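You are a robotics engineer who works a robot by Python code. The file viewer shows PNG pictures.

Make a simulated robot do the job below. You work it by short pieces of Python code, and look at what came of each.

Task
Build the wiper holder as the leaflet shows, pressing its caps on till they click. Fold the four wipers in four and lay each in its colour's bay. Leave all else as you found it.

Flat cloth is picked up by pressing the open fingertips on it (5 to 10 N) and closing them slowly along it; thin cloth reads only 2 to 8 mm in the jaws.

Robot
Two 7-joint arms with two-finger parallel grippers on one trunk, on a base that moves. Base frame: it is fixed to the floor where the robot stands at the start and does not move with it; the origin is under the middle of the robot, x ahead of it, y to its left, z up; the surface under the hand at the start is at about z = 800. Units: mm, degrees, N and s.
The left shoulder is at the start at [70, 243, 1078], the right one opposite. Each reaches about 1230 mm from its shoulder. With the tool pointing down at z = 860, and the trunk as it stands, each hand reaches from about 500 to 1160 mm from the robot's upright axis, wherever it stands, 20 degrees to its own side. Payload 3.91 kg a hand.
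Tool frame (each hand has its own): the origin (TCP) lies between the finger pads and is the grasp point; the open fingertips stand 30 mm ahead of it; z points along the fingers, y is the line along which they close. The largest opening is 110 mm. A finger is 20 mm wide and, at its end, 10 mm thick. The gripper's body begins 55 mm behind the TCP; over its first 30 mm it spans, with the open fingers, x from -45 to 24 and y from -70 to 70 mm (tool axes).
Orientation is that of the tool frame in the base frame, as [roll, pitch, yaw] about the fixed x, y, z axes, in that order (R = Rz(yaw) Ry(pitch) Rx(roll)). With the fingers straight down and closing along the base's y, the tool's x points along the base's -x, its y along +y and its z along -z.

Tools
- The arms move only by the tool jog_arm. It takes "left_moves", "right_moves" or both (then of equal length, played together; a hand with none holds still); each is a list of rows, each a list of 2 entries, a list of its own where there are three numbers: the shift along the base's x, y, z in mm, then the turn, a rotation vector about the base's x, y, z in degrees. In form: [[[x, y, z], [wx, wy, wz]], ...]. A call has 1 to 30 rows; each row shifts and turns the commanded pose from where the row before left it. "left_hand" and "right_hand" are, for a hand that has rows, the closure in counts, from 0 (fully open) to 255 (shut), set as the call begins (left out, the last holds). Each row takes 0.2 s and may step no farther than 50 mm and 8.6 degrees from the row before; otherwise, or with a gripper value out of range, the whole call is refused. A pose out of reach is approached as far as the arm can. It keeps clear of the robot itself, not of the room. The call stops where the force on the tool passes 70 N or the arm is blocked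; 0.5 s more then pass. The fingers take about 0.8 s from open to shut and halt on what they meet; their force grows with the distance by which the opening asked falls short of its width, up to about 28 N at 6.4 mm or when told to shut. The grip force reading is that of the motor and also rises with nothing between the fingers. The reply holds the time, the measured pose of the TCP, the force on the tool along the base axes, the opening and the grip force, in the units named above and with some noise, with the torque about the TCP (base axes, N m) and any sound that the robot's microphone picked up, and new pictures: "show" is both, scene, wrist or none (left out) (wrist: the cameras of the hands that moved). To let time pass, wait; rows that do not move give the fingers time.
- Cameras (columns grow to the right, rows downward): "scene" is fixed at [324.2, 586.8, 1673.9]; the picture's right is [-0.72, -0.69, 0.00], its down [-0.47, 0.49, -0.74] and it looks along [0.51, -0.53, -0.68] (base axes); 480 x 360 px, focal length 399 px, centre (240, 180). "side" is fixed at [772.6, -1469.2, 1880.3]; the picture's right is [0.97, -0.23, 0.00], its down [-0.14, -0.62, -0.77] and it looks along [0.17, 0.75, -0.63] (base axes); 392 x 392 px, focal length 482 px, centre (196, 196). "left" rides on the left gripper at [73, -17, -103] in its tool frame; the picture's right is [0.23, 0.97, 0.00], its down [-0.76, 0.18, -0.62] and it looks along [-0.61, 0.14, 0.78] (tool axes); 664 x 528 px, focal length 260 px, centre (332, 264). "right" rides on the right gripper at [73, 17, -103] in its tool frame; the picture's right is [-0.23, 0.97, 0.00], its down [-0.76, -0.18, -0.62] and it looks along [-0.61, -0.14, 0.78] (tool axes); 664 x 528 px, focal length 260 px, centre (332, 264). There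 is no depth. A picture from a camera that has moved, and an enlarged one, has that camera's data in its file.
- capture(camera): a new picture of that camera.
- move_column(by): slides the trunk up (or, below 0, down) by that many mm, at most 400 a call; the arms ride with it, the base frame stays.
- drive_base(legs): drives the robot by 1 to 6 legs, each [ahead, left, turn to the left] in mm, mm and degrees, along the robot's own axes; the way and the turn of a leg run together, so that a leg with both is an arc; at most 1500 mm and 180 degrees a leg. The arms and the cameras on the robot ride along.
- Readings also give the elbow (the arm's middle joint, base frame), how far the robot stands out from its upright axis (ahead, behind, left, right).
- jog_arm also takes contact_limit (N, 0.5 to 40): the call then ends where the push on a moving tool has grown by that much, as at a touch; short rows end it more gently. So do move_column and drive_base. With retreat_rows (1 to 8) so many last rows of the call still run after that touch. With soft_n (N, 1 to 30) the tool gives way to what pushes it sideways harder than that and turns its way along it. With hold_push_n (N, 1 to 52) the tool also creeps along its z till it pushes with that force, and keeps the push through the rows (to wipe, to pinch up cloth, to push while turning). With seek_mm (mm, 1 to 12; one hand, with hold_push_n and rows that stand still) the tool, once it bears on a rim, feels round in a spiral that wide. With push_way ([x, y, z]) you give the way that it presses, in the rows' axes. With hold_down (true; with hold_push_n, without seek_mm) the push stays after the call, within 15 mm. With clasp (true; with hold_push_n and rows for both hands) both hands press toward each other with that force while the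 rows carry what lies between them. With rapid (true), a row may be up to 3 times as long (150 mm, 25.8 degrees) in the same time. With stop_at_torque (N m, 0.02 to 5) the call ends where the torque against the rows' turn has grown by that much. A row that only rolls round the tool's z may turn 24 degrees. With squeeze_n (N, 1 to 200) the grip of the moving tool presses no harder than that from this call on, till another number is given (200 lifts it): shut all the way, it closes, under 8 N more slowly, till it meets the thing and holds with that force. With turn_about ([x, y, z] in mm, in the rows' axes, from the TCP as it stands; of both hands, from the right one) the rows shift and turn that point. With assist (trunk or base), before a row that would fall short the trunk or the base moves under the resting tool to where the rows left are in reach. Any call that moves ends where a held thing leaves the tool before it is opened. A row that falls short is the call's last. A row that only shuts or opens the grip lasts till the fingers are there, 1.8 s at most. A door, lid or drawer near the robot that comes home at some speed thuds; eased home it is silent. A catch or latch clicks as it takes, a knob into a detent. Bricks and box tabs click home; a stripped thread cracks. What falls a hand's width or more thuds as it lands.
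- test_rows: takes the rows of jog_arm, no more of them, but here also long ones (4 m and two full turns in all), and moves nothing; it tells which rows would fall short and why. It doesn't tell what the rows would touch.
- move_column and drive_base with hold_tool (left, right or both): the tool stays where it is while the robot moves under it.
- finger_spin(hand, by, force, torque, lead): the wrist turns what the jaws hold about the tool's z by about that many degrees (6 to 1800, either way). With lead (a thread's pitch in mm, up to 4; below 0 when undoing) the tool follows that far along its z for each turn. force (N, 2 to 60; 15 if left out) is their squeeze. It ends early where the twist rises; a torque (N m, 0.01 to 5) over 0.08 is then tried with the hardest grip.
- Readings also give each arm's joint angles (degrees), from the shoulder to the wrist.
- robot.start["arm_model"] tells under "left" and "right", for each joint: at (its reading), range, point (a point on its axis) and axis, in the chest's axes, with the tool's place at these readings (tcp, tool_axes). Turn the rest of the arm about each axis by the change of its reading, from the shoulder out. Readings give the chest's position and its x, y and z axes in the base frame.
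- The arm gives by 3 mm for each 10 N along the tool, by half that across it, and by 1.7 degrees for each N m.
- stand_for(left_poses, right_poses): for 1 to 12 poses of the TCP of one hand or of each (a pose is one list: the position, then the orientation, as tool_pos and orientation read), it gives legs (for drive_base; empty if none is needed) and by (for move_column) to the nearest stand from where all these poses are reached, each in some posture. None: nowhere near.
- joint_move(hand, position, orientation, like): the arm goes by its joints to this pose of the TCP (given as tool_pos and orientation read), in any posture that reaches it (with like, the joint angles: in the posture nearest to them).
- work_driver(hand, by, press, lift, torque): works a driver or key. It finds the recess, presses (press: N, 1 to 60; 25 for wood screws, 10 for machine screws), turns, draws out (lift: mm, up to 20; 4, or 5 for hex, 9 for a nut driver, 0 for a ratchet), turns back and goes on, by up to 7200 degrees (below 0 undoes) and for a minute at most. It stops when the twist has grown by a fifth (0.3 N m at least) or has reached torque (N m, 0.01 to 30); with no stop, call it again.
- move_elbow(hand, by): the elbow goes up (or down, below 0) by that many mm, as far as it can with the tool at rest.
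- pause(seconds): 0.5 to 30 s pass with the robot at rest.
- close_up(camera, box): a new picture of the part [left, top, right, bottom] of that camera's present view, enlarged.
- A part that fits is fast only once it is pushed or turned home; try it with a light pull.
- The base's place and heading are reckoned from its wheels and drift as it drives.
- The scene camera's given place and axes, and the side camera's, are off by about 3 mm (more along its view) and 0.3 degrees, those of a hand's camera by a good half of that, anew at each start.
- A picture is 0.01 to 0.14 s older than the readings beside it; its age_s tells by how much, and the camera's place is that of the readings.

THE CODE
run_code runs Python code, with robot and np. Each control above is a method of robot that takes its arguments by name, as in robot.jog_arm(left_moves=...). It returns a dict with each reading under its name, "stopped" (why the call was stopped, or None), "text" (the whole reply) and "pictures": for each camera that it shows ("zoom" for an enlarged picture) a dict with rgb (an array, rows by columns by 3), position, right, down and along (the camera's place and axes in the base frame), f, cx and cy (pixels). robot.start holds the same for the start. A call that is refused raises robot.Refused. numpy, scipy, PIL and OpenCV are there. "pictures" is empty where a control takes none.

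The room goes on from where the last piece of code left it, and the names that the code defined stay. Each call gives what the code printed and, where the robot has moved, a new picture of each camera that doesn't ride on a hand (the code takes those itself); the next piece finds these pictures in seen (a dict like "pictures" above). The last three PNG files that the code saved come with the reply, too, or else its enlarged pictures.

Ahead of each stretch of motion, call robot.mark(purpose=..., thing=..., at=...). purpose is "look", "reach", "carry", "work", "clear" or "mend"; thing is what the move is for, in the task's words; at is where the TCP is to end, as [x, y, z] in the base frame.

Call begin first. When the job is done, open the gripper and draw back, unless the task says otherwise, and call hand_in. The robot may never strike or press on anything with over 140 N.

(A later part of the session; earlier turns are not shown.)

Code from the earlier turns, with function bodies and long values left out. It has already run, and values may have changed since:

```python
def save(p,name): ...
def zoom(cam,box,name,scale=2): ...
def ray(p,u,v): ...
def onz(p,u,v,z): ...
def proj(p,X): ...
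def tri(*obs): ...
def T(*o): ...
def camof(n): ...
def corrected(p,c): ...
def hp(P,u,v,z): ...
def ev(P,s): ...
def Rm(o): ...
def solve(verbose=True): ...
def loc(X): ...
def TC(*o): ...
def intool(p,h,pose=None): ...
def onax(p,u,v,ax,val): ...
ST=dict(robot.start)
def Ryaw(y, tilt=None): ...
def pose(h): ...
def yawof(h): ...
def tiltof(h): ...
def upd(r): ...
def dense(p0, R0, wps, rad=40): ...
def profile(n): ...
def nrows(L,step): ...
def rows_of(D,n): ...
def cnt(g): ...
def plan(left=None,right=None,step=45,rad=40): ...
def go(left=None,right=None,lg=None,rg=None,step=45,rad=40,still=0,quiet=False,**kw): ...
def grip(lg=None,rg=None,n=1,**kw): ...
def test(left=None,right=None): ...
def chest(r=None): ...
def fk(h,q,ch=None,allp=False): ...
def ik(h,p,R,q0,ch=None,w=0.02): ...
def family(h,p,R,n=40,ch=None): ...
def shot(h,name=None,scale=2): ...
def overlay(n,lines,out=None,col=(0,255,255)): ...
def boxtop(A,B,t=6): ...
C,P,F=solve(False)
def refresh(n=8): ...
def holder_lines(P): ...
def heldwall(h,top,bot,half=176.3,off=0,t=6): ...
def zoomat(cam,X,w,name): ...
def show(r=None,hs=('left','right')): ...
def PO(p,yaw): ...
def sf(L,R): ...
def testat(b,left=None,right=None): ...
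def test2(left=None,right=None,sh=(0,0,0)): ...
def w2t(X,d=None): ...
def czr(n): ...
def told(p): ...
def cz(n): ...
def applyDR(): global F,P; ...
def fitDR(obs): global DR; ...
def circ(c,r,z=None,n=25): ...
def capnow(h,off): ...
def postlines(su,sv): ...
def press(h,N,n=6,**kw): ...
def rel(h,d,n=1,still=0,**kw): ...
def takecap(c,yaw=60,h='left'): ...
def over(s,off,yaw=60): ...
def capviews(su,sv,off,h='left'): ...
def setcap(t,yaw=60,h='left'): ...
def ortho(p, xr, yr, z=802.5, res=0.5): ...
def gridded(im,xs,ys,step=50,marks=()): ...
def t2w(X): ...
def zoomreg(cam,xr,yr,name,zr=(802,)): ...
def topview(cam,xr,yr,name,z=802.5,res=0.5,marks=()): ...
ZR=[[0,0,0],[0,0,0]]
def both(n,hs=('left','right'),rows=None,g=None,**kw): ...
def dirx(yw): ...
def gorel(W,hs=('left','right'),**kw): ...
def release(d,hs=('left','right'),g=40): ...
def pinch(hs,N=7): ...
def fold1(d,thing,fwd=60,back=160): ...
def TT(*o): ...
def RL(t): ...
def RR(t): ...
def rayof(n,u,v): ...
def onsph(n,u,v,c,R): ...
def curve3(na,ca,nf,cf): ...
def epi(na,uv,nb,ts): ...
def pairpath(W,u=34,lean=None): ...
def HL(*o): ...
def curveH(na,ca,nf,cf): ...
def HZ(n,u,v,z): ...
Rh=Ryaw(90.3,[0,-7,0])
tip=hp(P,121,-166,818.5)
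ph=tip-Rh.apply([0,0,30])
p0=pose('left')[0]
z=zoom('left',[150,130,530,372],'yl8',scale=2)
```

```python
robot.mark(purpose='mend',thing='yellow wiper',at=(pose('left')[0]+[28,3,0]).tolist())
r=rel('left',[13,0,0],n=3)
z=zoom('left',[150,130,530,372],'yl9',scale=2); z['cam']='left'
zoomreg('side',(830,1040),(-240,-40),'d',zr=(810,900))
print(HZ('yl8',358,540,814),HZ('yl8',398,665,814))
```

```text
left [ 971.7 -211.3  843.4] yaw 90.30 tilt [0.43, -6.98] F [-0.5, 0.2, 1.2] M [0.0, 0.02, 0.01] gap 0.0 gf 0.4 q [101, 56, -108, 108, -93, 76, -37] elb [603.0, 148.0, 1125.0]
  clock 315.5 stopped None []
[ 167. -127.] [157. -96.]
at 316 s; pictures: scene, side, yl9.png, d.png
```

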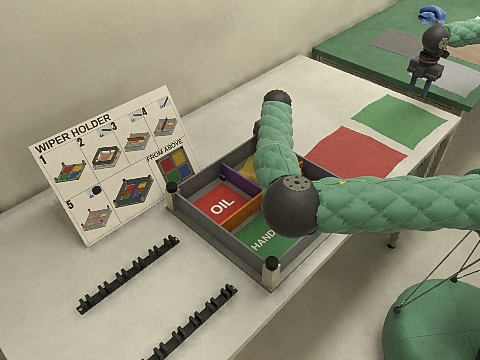

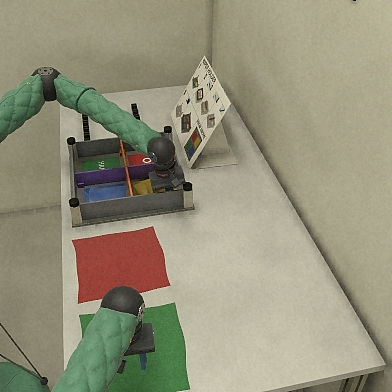

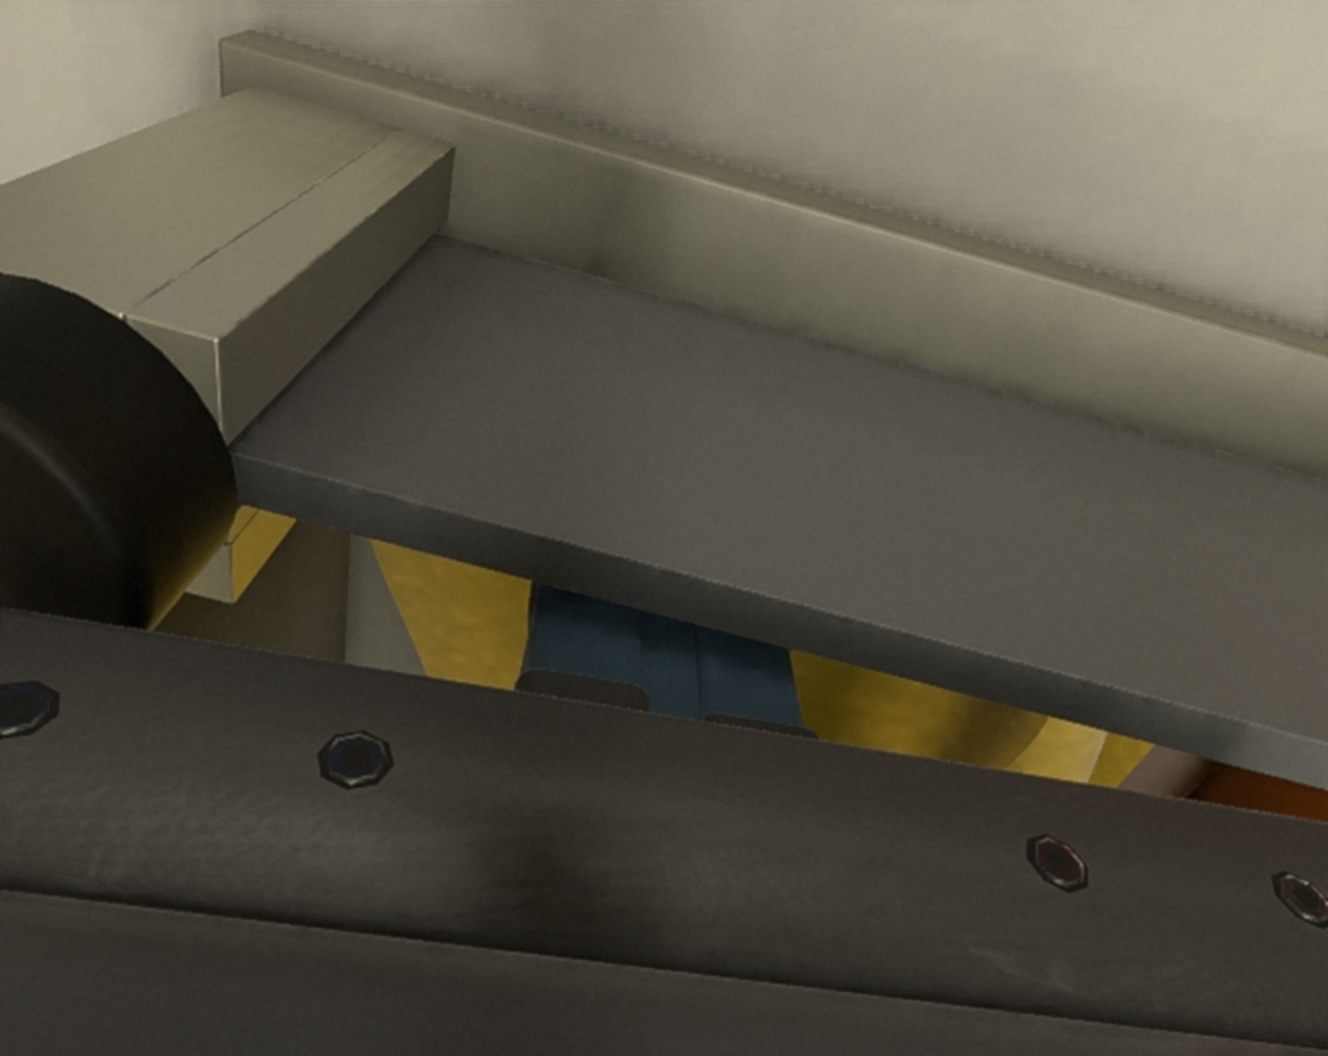

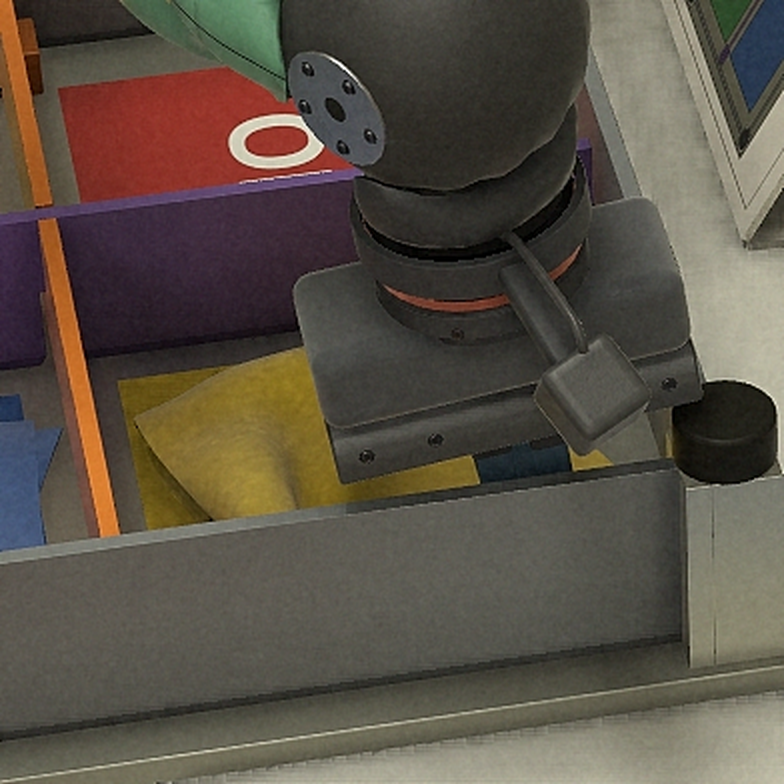

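```python
pa=hp(P,112,-128,915)
robot.mark(purpose='clear',thing='yellow wiper',at=pa.tolist())
p0=pose('left')[0]
r=go(left=[(p0+[0,1,22],None,12),(pa,Ryaw(90,[-3,0,0]))],lg=40,step=22,still=1)
z=zoom('left',[150,70,530,372],'yl10',scale=2); z['cam']='left'
zoomreg('side',(830,1040),(-240,-40),'d',zr=(810,900))
```

```text
left [ 952.8 -172.8  914.8] yaw 90.00 tilt [-3.2, -0.3] F [0.2, 0.5, 0.1] M [-0.04, 0.03, -0.01] gap 40.0 gf 0.0 q [105, 60, -105, 107, -82, 83, -44] elb [569.0, 170.0, 1142.0]
  clock 317.1 stopped None []
at 317 s; pictures: scene, side, yl10.png, d.png
```

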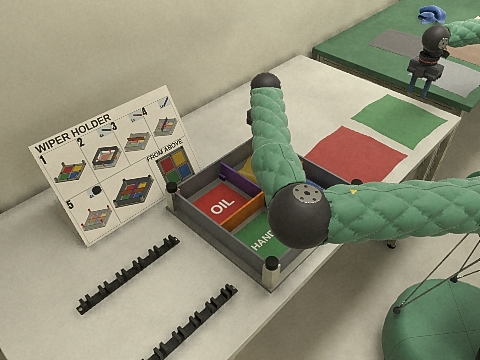

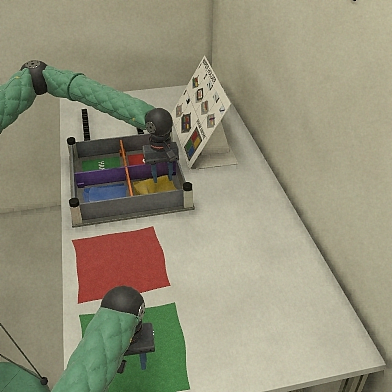

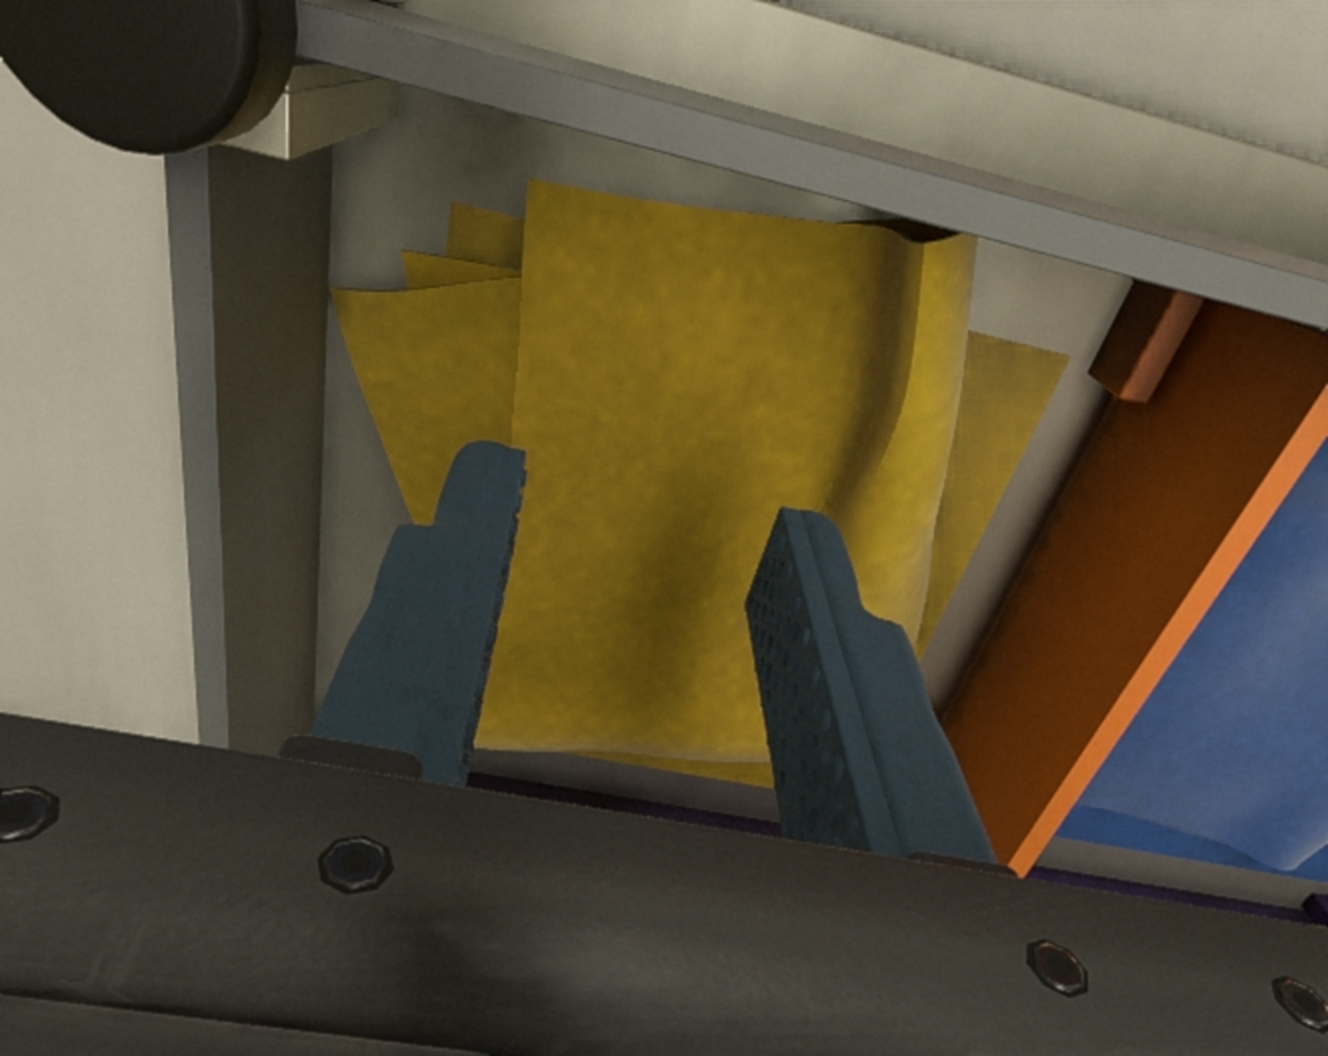

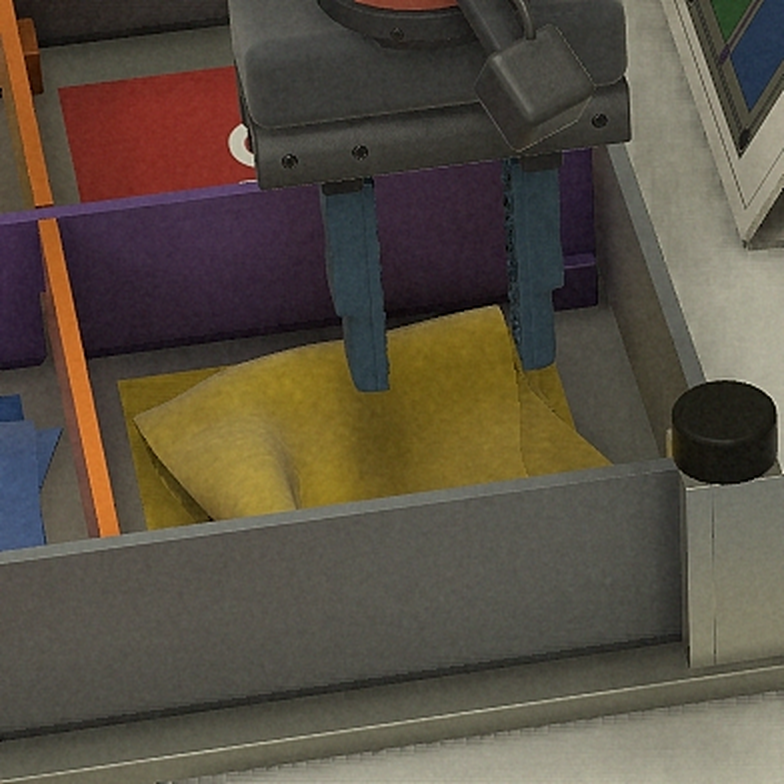

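```python
for nm,uv,z in(('L1',(528,180),813),('L2',(333,290),815),('L3',(403,251),813),('tube end',(975,238),822),('crest',(480,748),825),('crest',(760,762),825)):
    print(nm,HZ('yl10',*uv,z))
im,xs,ys=topview('left',(840,1030),(-235,-40),'t',z=814,res=0.25)
```

```text
L1 [ 142. -166.]
L2 [ 179. -136.]
L3 [ 166. -147.]
tube end [  52. -177.]
crest [132. -25.]
crest [ 54. -37.]
at 317 s; pictures: t.png
```

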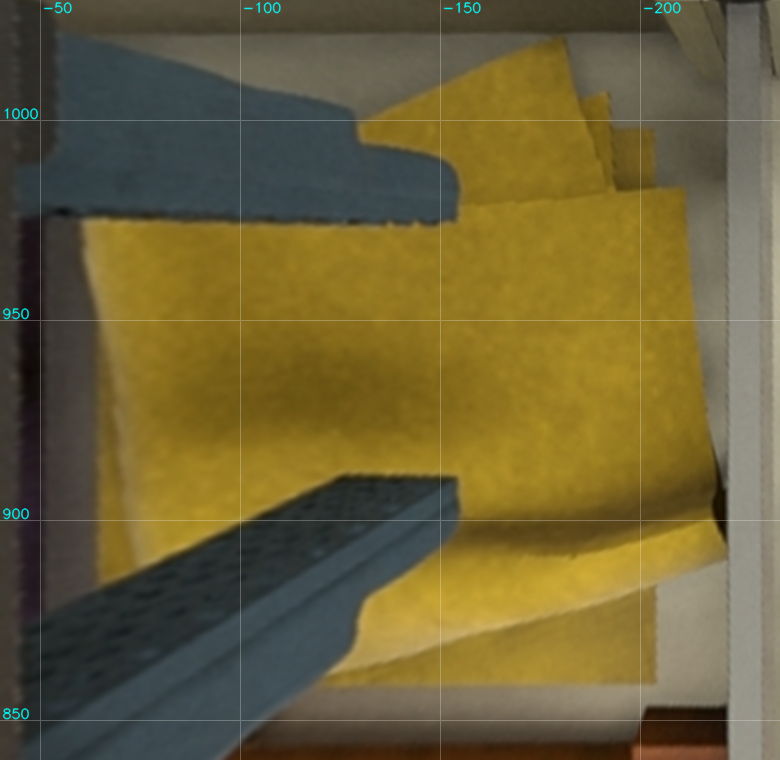

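```python
for z in (826,832,838):
    print(z,[HZ('yl10',*uv,z) for uv in((920,243),(915,330),(900,410),(870,475))],'|',[HZ('yl10',*uv,z) for uv in((975,238),(968,330),(955,430),(935,530),(920,640))])
print('base',[HZ('yl10',*uv,816) for uv in((870,225),(865,330),(850,420))])
zoomreg('side',(850,950),(-200,-60),'d',zr=(810,850))
z=zoom('left',[340,120,460,280],'yl11',scale=2); z['cam']='left'
```

```text
826 [array([  64., -174.]), array([  58., -158.]), array([  55., -142.]), array([  56., -126.])] | [array([  54., -177.]), array([  48., -161.]), array([  41., -140.]), array([  36., -116.]), array([ 27., -86.])]
832 [array([  66., -174.]), array([  61., -159.]), array([  57., -143.]), array([  58., -128.])] | [array([  56., -178.]), array([  50., -162.]), array([  44., -142.]), array([  38., -119.]), array([ 30., -90.])]
838 [array([  68., -175.]), array([  63., -160.]), array([  59., -145.]), array([  60., -130.])] | [array([  58., -178.]), array([  53., -163.]), array([  47., -143.]), array([  41., -121.]), array([ 33., -93.])]
base [array([  72., -174.]), array([  66., -154.]), array([  62., -134.])]
at 317 s; pictures: d.png, yl11.png
```

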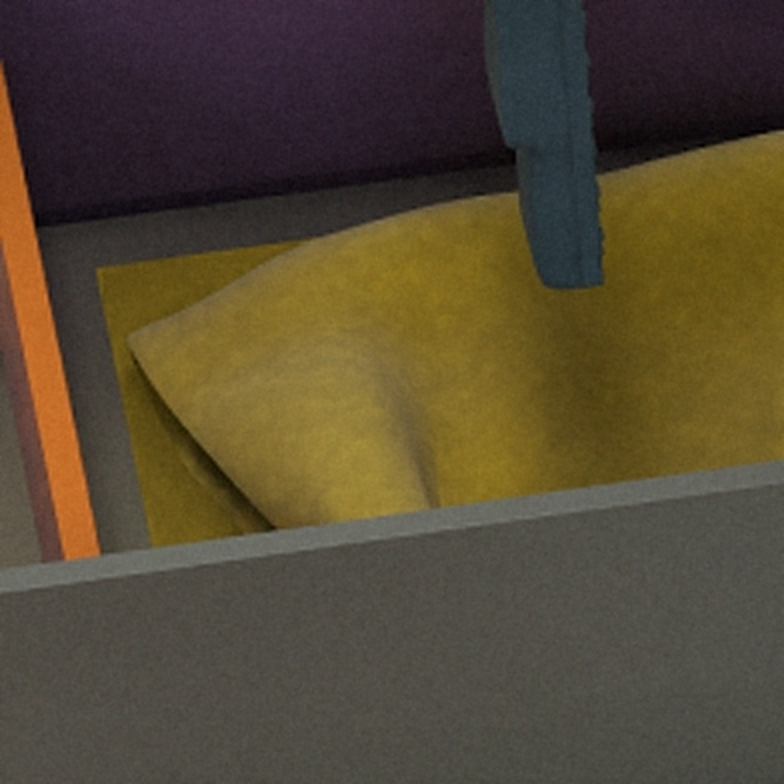

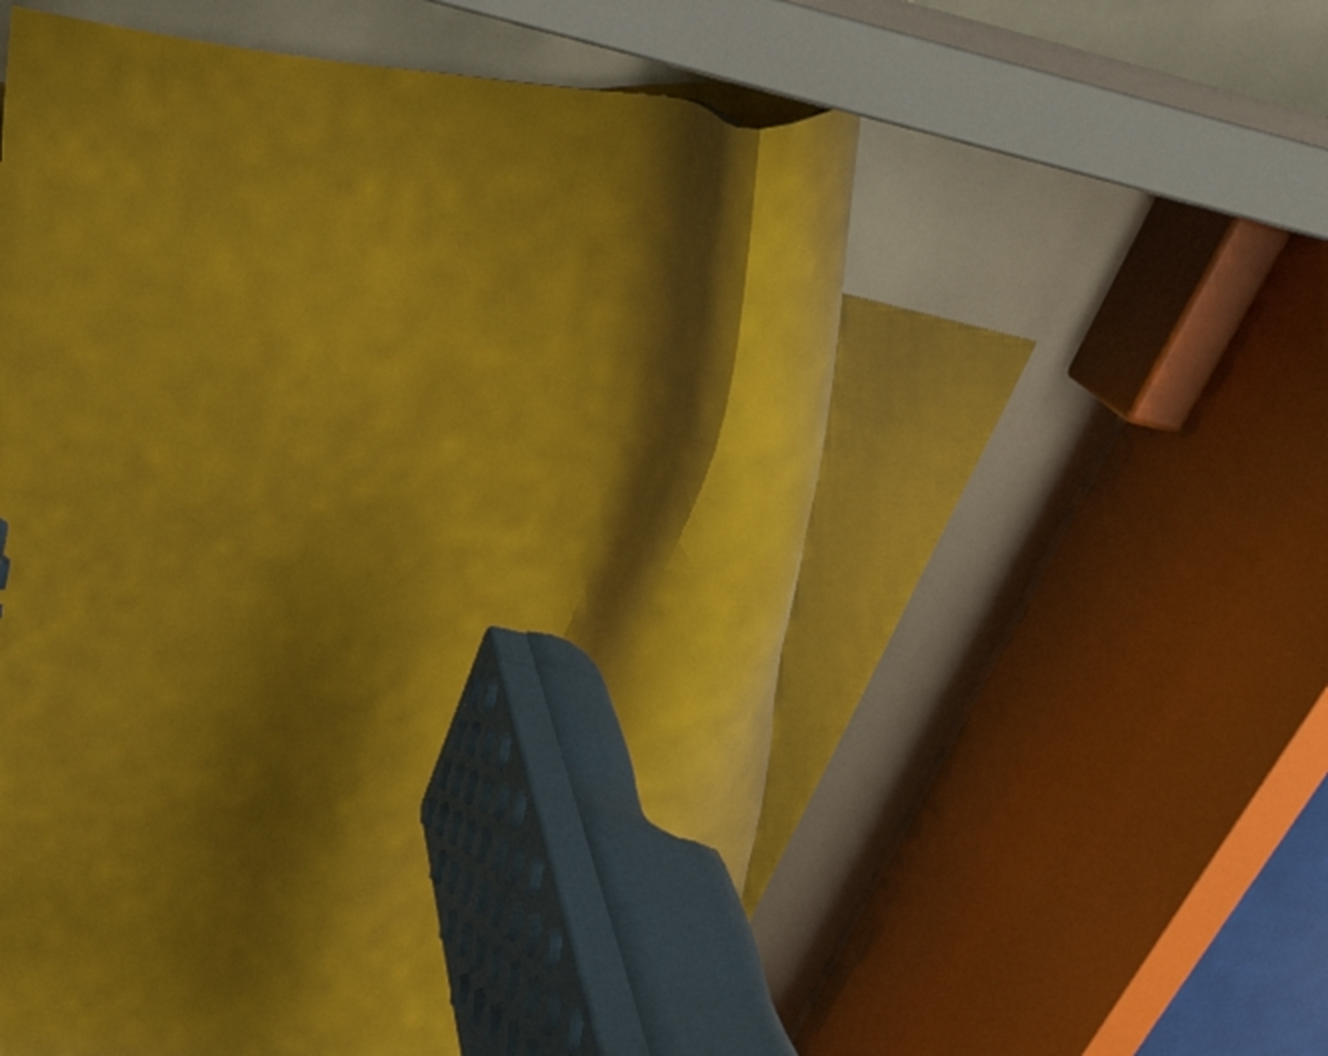

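```python
Rg=Ryaw(107,[-7,-2,0]); tip=hp(P,55,-153,821); pg=tip-Rg.apply([0,0,30])
robot.mark(purpose='mend',thing='yellow wiper',at=pg.tolist())
r=go(left=[(pg+[3,2,36],Rg,20),(pg,Rg)],lg=31,step=16,still=0)
z=zoom('left',[130,70,510,372],'yl12',scale=2); z['cam']='left'
r=grip(lg=0,n=2)
z=zoom('left',[130,70,510,372],'yl13',scale=2); z['cam']='left'
```

```text
left [ 895.4 -194.6  850.7] yaw 107.00 tilt [-6.79, -1.66] F [0.5, 0.4, 0.4] M [-0.03, 0.07, -0.01] gap 30.7 gf 0.0 q [102, 64, -107, 116, -85, 75, -23] elb [543.0, 189.0, 1116.0]
  clock 319.5 stopped None []
left [ 895.5 -194.9  850.8] yaw 107.00 tilt [-7.14, -1.87] F [0.3, 0.4, 0.5] M [0.0, 0.04, -0.02] gap 12.3 gf 16.4 q [102, 64, -107, 116, -85, 75, -23] elb [542.0, 190.0, 1115.0]
  clock 321.1 stopped None ['left_mean force: [0.41, 0.38, 0.58]', 'right_mean force: [0.68, 0.16, 0.01]']
at 321 s; pictures: scene, side, yl12.png, yl13.png
```

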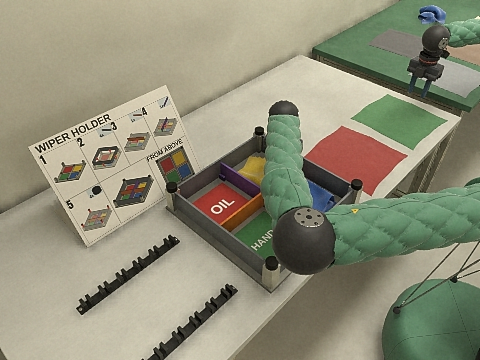

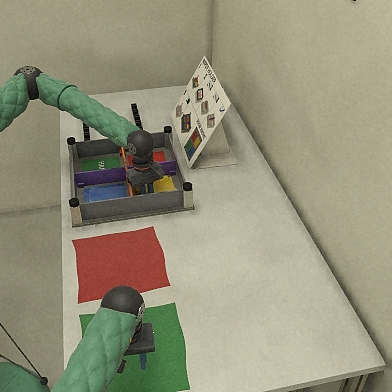

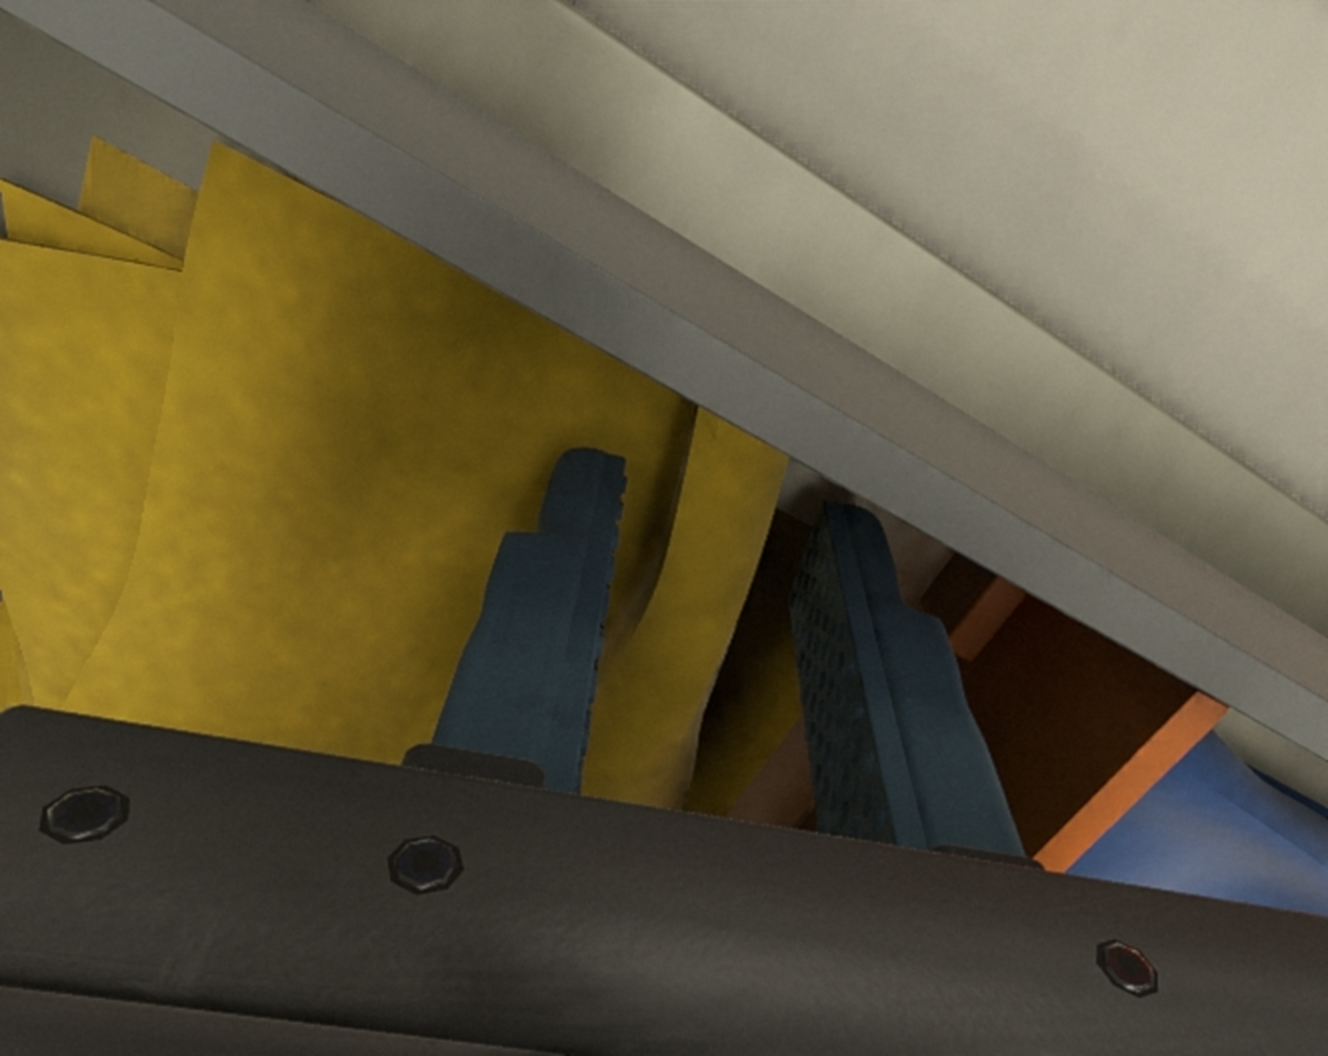

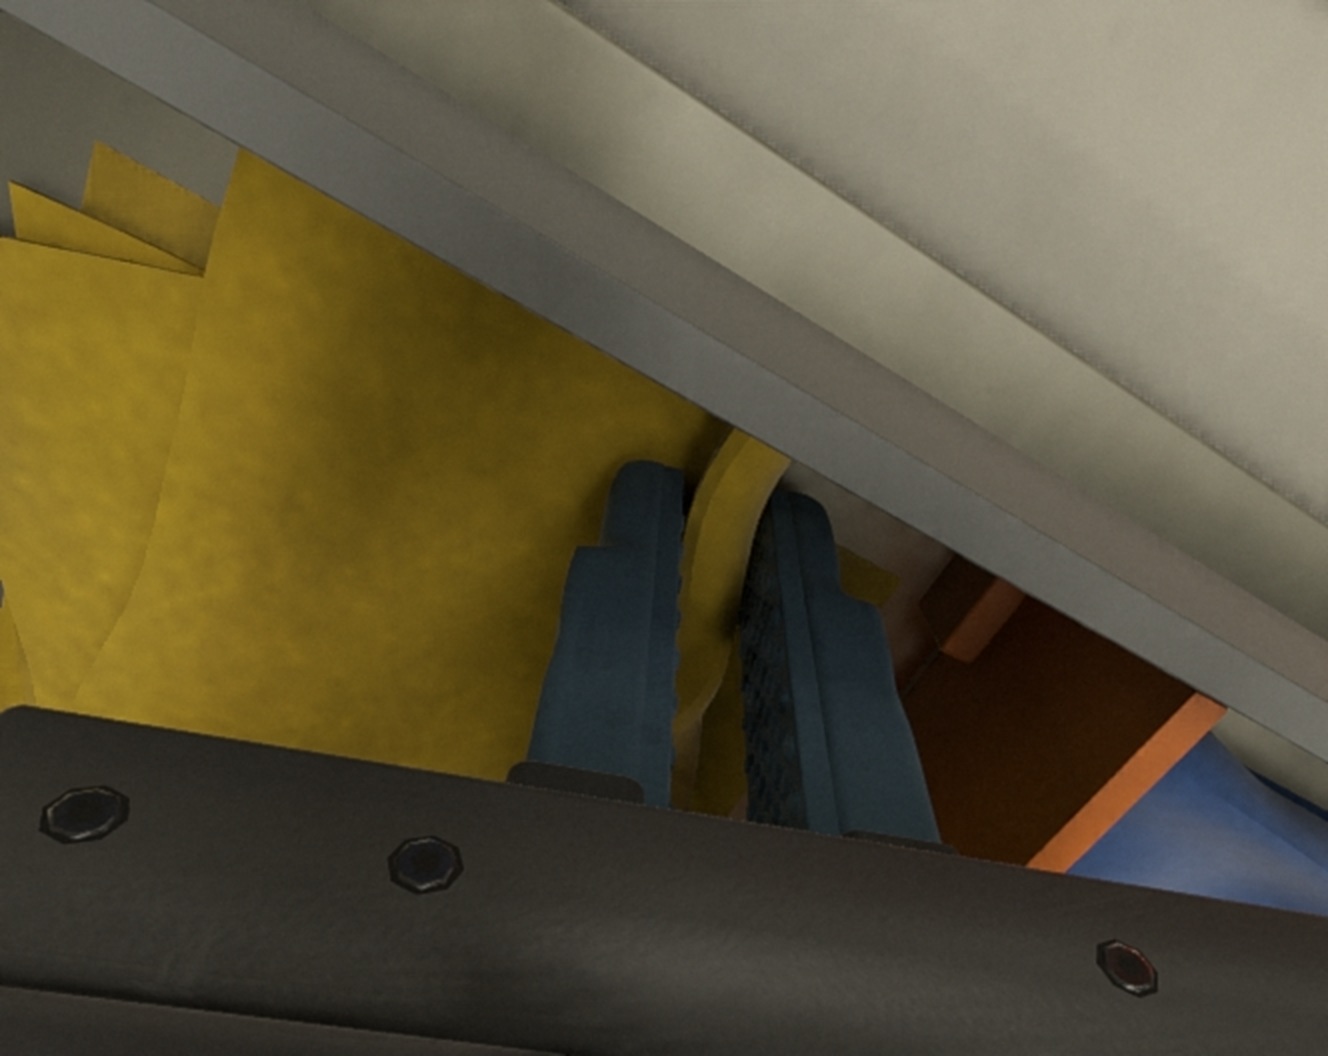

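```python
Rh=Ryaw(112,[-7,-2,0]); tip=hp(P,77,-141,823); ph=tip-Rh.apply([0,0,30])
robot.mark(purpose='mend',thing='yellow wiper',at=ph.tolist())
r=go(left=[(ph,Rh)],step=7,still=1)
z=zoom('left',[110,60,490,362],'yl14',scale=2); z['cam']='left'
zoomreg('side',(830,1040),(-240,-40),'d',zr=(810,900))
zoomreg('scene',(830,1040),(-240,-40),'e',zr=(810,900))
```

```text
left [ 917.6 -181.7  852.6] yaw 112.10 tilt [-6.95, -1.96] F [0.0, 0.1, 0.3] M [0.0, 0.01, 0.01] gap 12.2 gf 15.9 q [101, 63, -107, 112, -85, 75, -20] elb [547.0, 186.9, 1115.0]
  clock 322.6 stopped None []
at 323 s; pictures: scene, side, yl14.png, d.png, e.png
```

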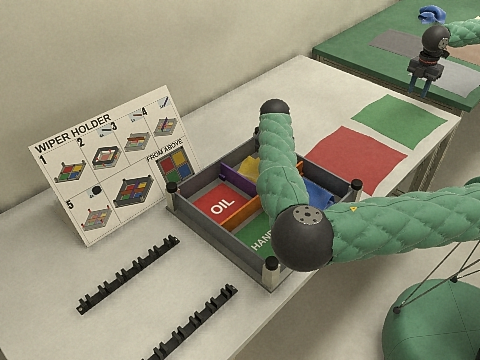

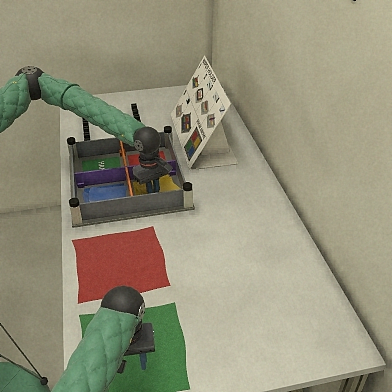

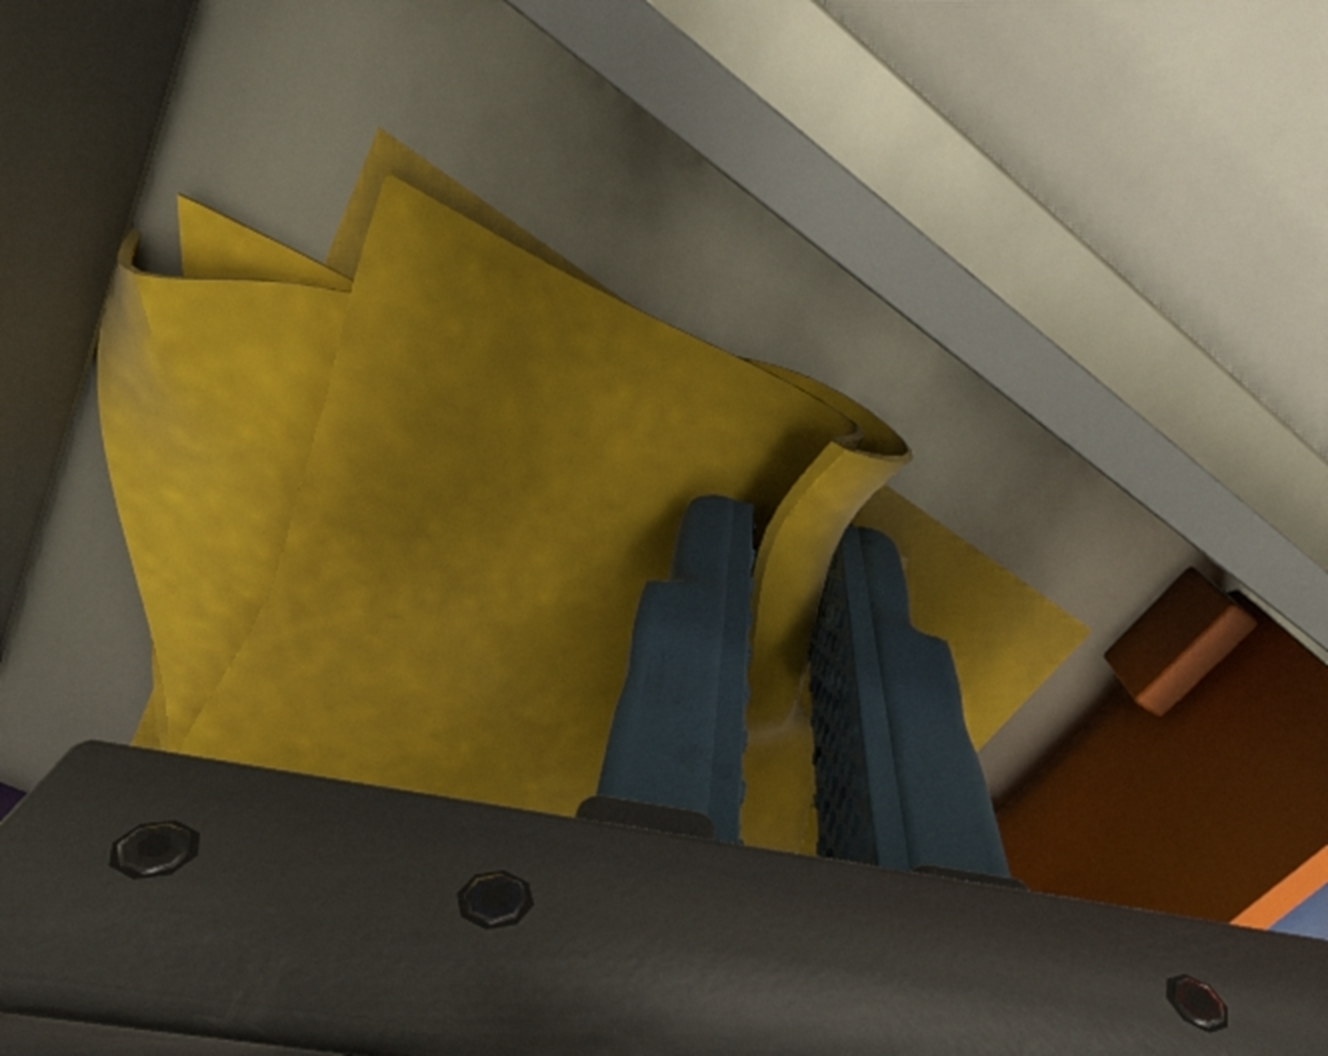

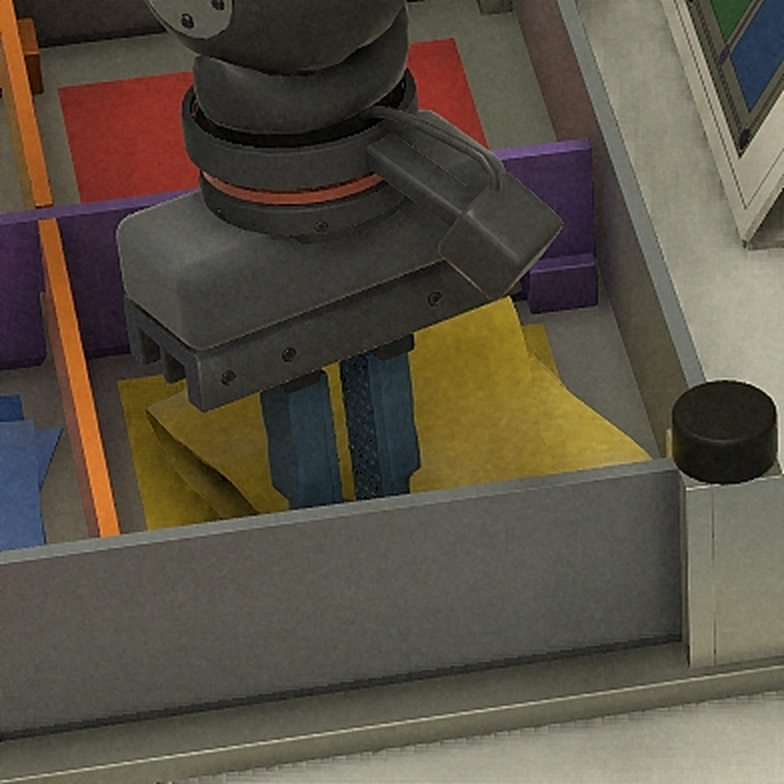

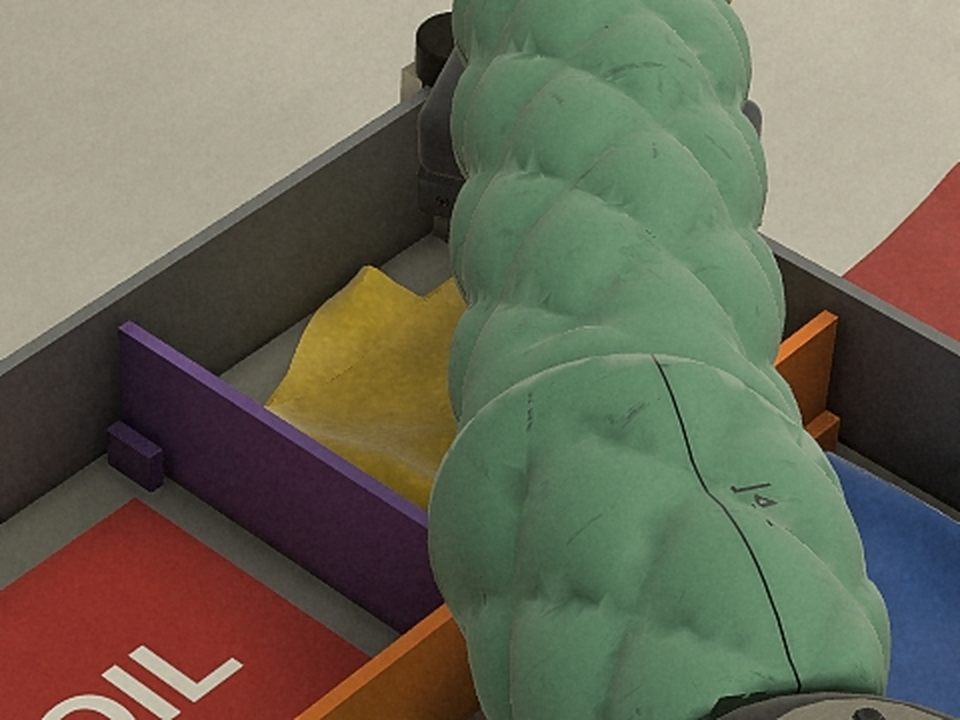

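```python
Rh=Ryaw(100,[-7,3,0]); tip=hp(P,41,-137,823); ph=tip-Rh.apply([0,0,30])
robot.mark(purpose='mend',thing='yellow wiper',at=ph.tolist())
r=go(left=[(ph,Rh)],step=9,still=1)
z=zoom('left',[90,60,470,362],'yl15',scale=2); z['cam']='left'
zoomreg('side',(830,1040),(-240,-40),'d',zr=(810,900))
zoomreg('scene',(830,1040),(-240,-40),'e',zr=(810,900))
```

```text
left [ 884.  -179.6  852.5] yaw 100.40 tilt [-6.84, 3.11] F [0.5, 0.6, 0.4] M [-0.04, 0.04, -0.01] gap 12.3 gf 16.4 q [101, 64, -107, 115, -82, 79, -32] elb [535.0, 194.0, 1115.0]
  clock 324.9 stopped None []
at 325 s; pictures: scene, side, yl15.png, d.png, e.png
```

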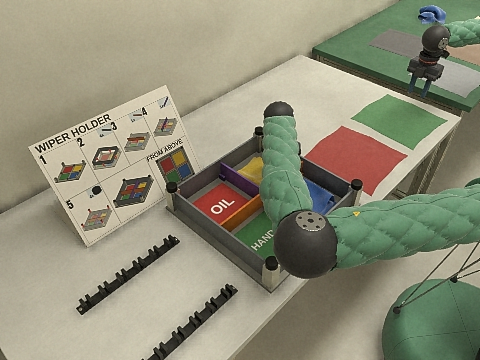

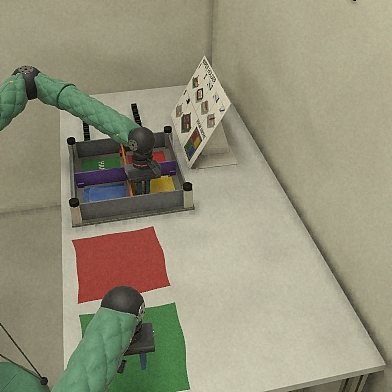

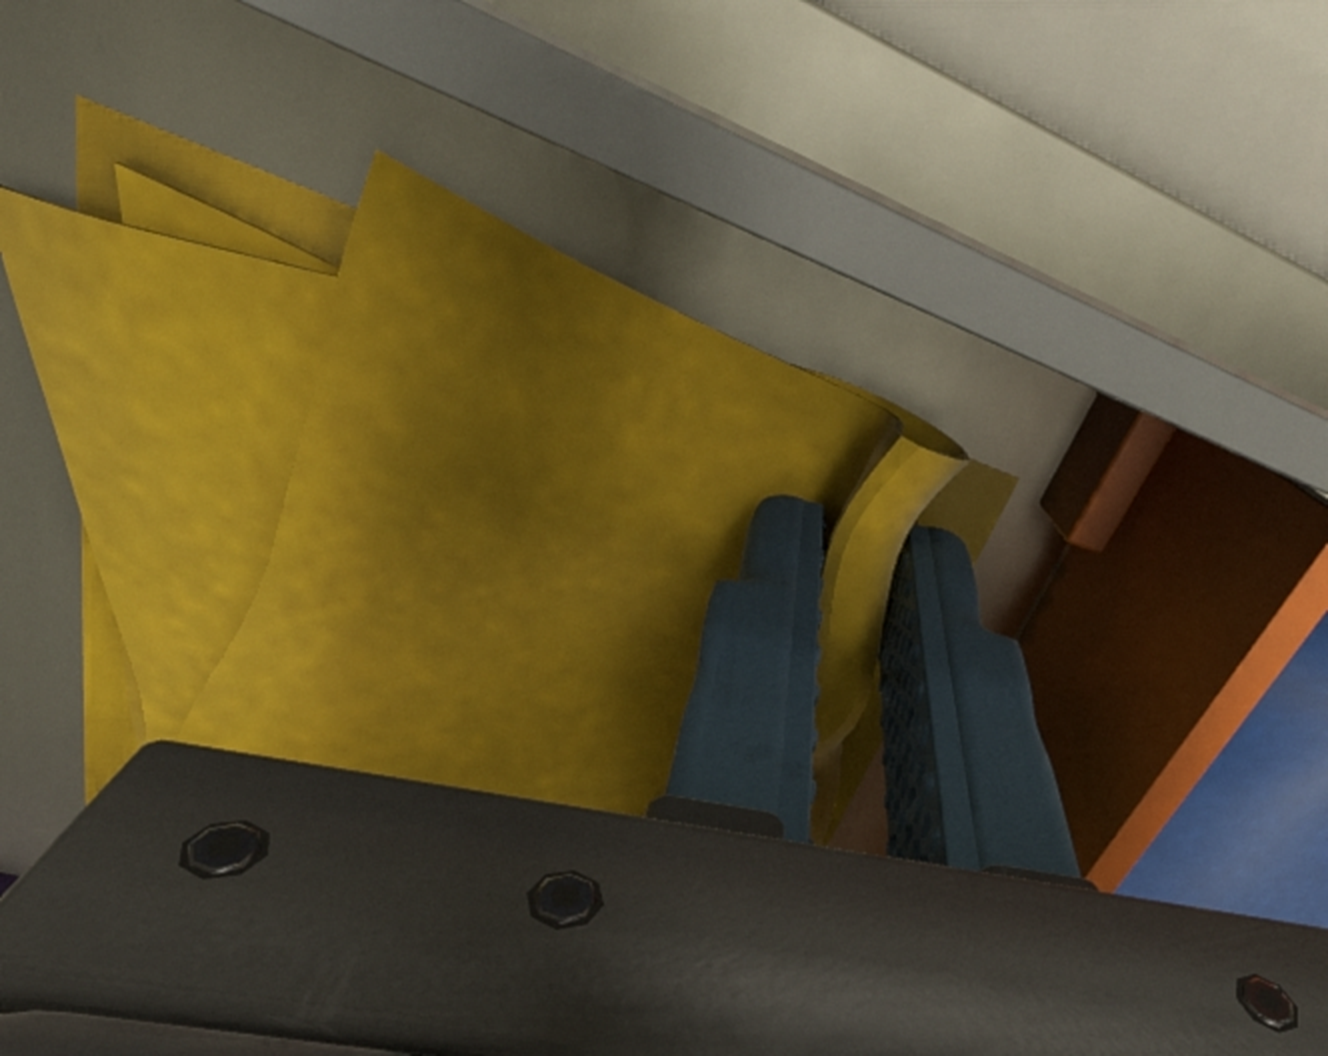

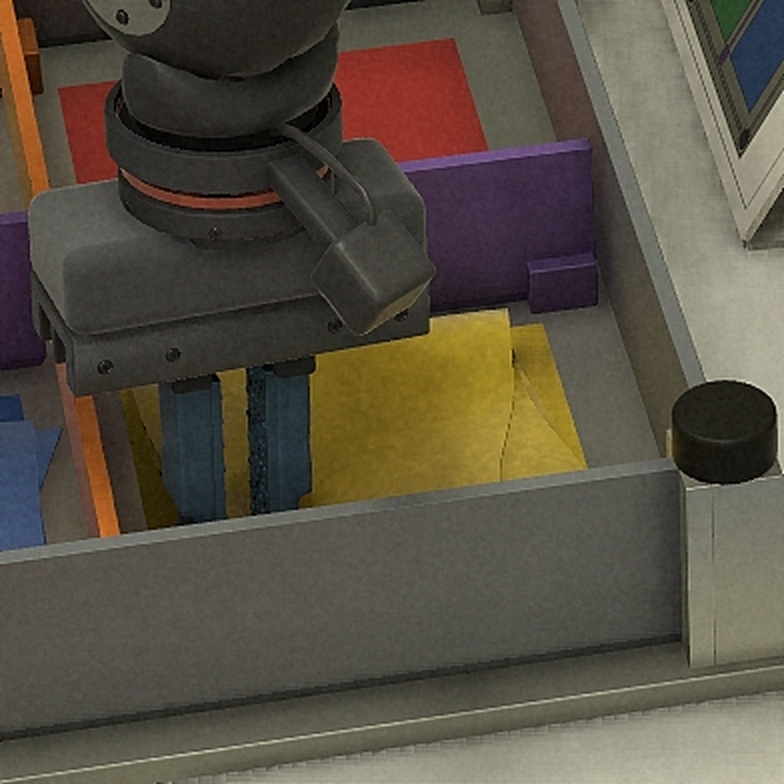

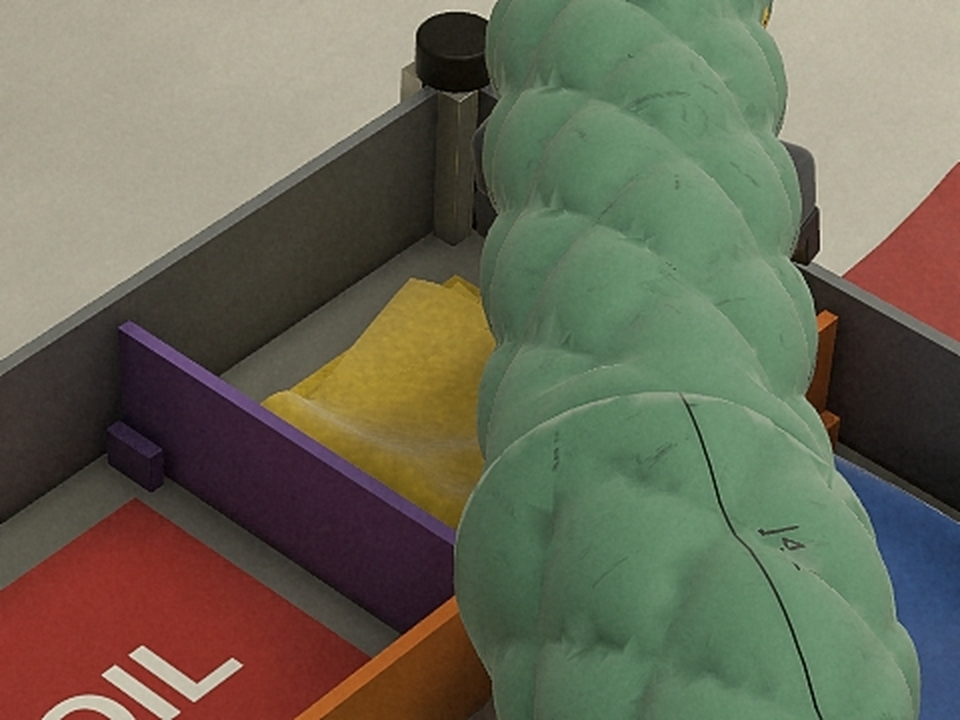

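```python
print('L1',HZ('yl15',377,151,813),'L1 edge',HZ('yl15',600,270,813),HZ('yl15',800,368,815),'L2',HZ('e',411,278,814),'L2 edge',HZ('yl15',0,187,814),HZ('yl15',337,274,814),'L3',HZ('yl15',116,162,813),HZ('yl15',325,266,813))
print('L1 free edge',[HZ('yl15',*uv,816) for uv in((337,274),(300,440),(250,615),(185,720))])
```

```text
L1 [ 121. -167.] L1 edge [  90. -164.] [  59. -162.] L2 [ 166. -141.] L2 edge [ 164. -144.] [ 124. -150.] L3 [ 151. -153.] [ 126. -150.]
L1 free edge [array([ 123., -150.]), array([ 125., -125.]), array([130., -91.]), array([139., -66.])]
at 325 s; pictures: none, as the robot has not moved
```

```python
Rh=Ryaw(97,[-7,6,0]); tip=hp(P,31,-130,823); ph=tip-Rh.apply([0,0,30])
robot.mark(purpose='mend',thing='yellow wiper',at=ph.tolist())
r=go(left=[(ph,Rh)],step=7,still=0)
robot.mark(purpose='mend',thing='yellow wiper',at=hp(P,90,-140,890).tolist())
r=upd(robot.jog_arm(left_moves=[[[2,0,0],[0,0,0]],[[5,0,1],[0,0,0]],[[1,0,12],[0,0,0]],[[2,0,18],[0,0,-1]],[[14,-3,8],[0,-2,-2]],[[20,-4,0],[1,-2,-2]],[[14,-4,-4],[1,-2,-1.7]],ZR],left_hand=cnt(27))); show(r,['left'])
z=zoom('left',[150,70,530,372],'yl16',scale=2); z['cam']='left'
zoomreg('side',(830,1040),(-240,-40),'d',zr=(810,900))
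```

```text
left [ 875.3 -171.7  853.1] yaw 97.10 tilt [-7.21, 5.74] F [0.2, 0.2, 0.5] M [0.0, 0.01, -0.02] gap 12.3 gf 16.4 q [101, 65, -107, 114, -79, 80, -36] elb [530.0, 197.0, 1113.0]
  clock 326.2 stopped None []
left [ 933.4 -183.4  887.9] yaw 89.90 tilt [-4.59, 0.81] F [0.0, 0.4, 0.2] M [-0.04, 0.0, -0.01] gap 27.3 gf 0.2 q [104, 60, -106, 109, -82, 81, -43] elb [565.0, 174.0, 1129.0]
  clock 328.0 stopped None []
at 328 s; pictures: scene, side, yl16.png, d.png
```

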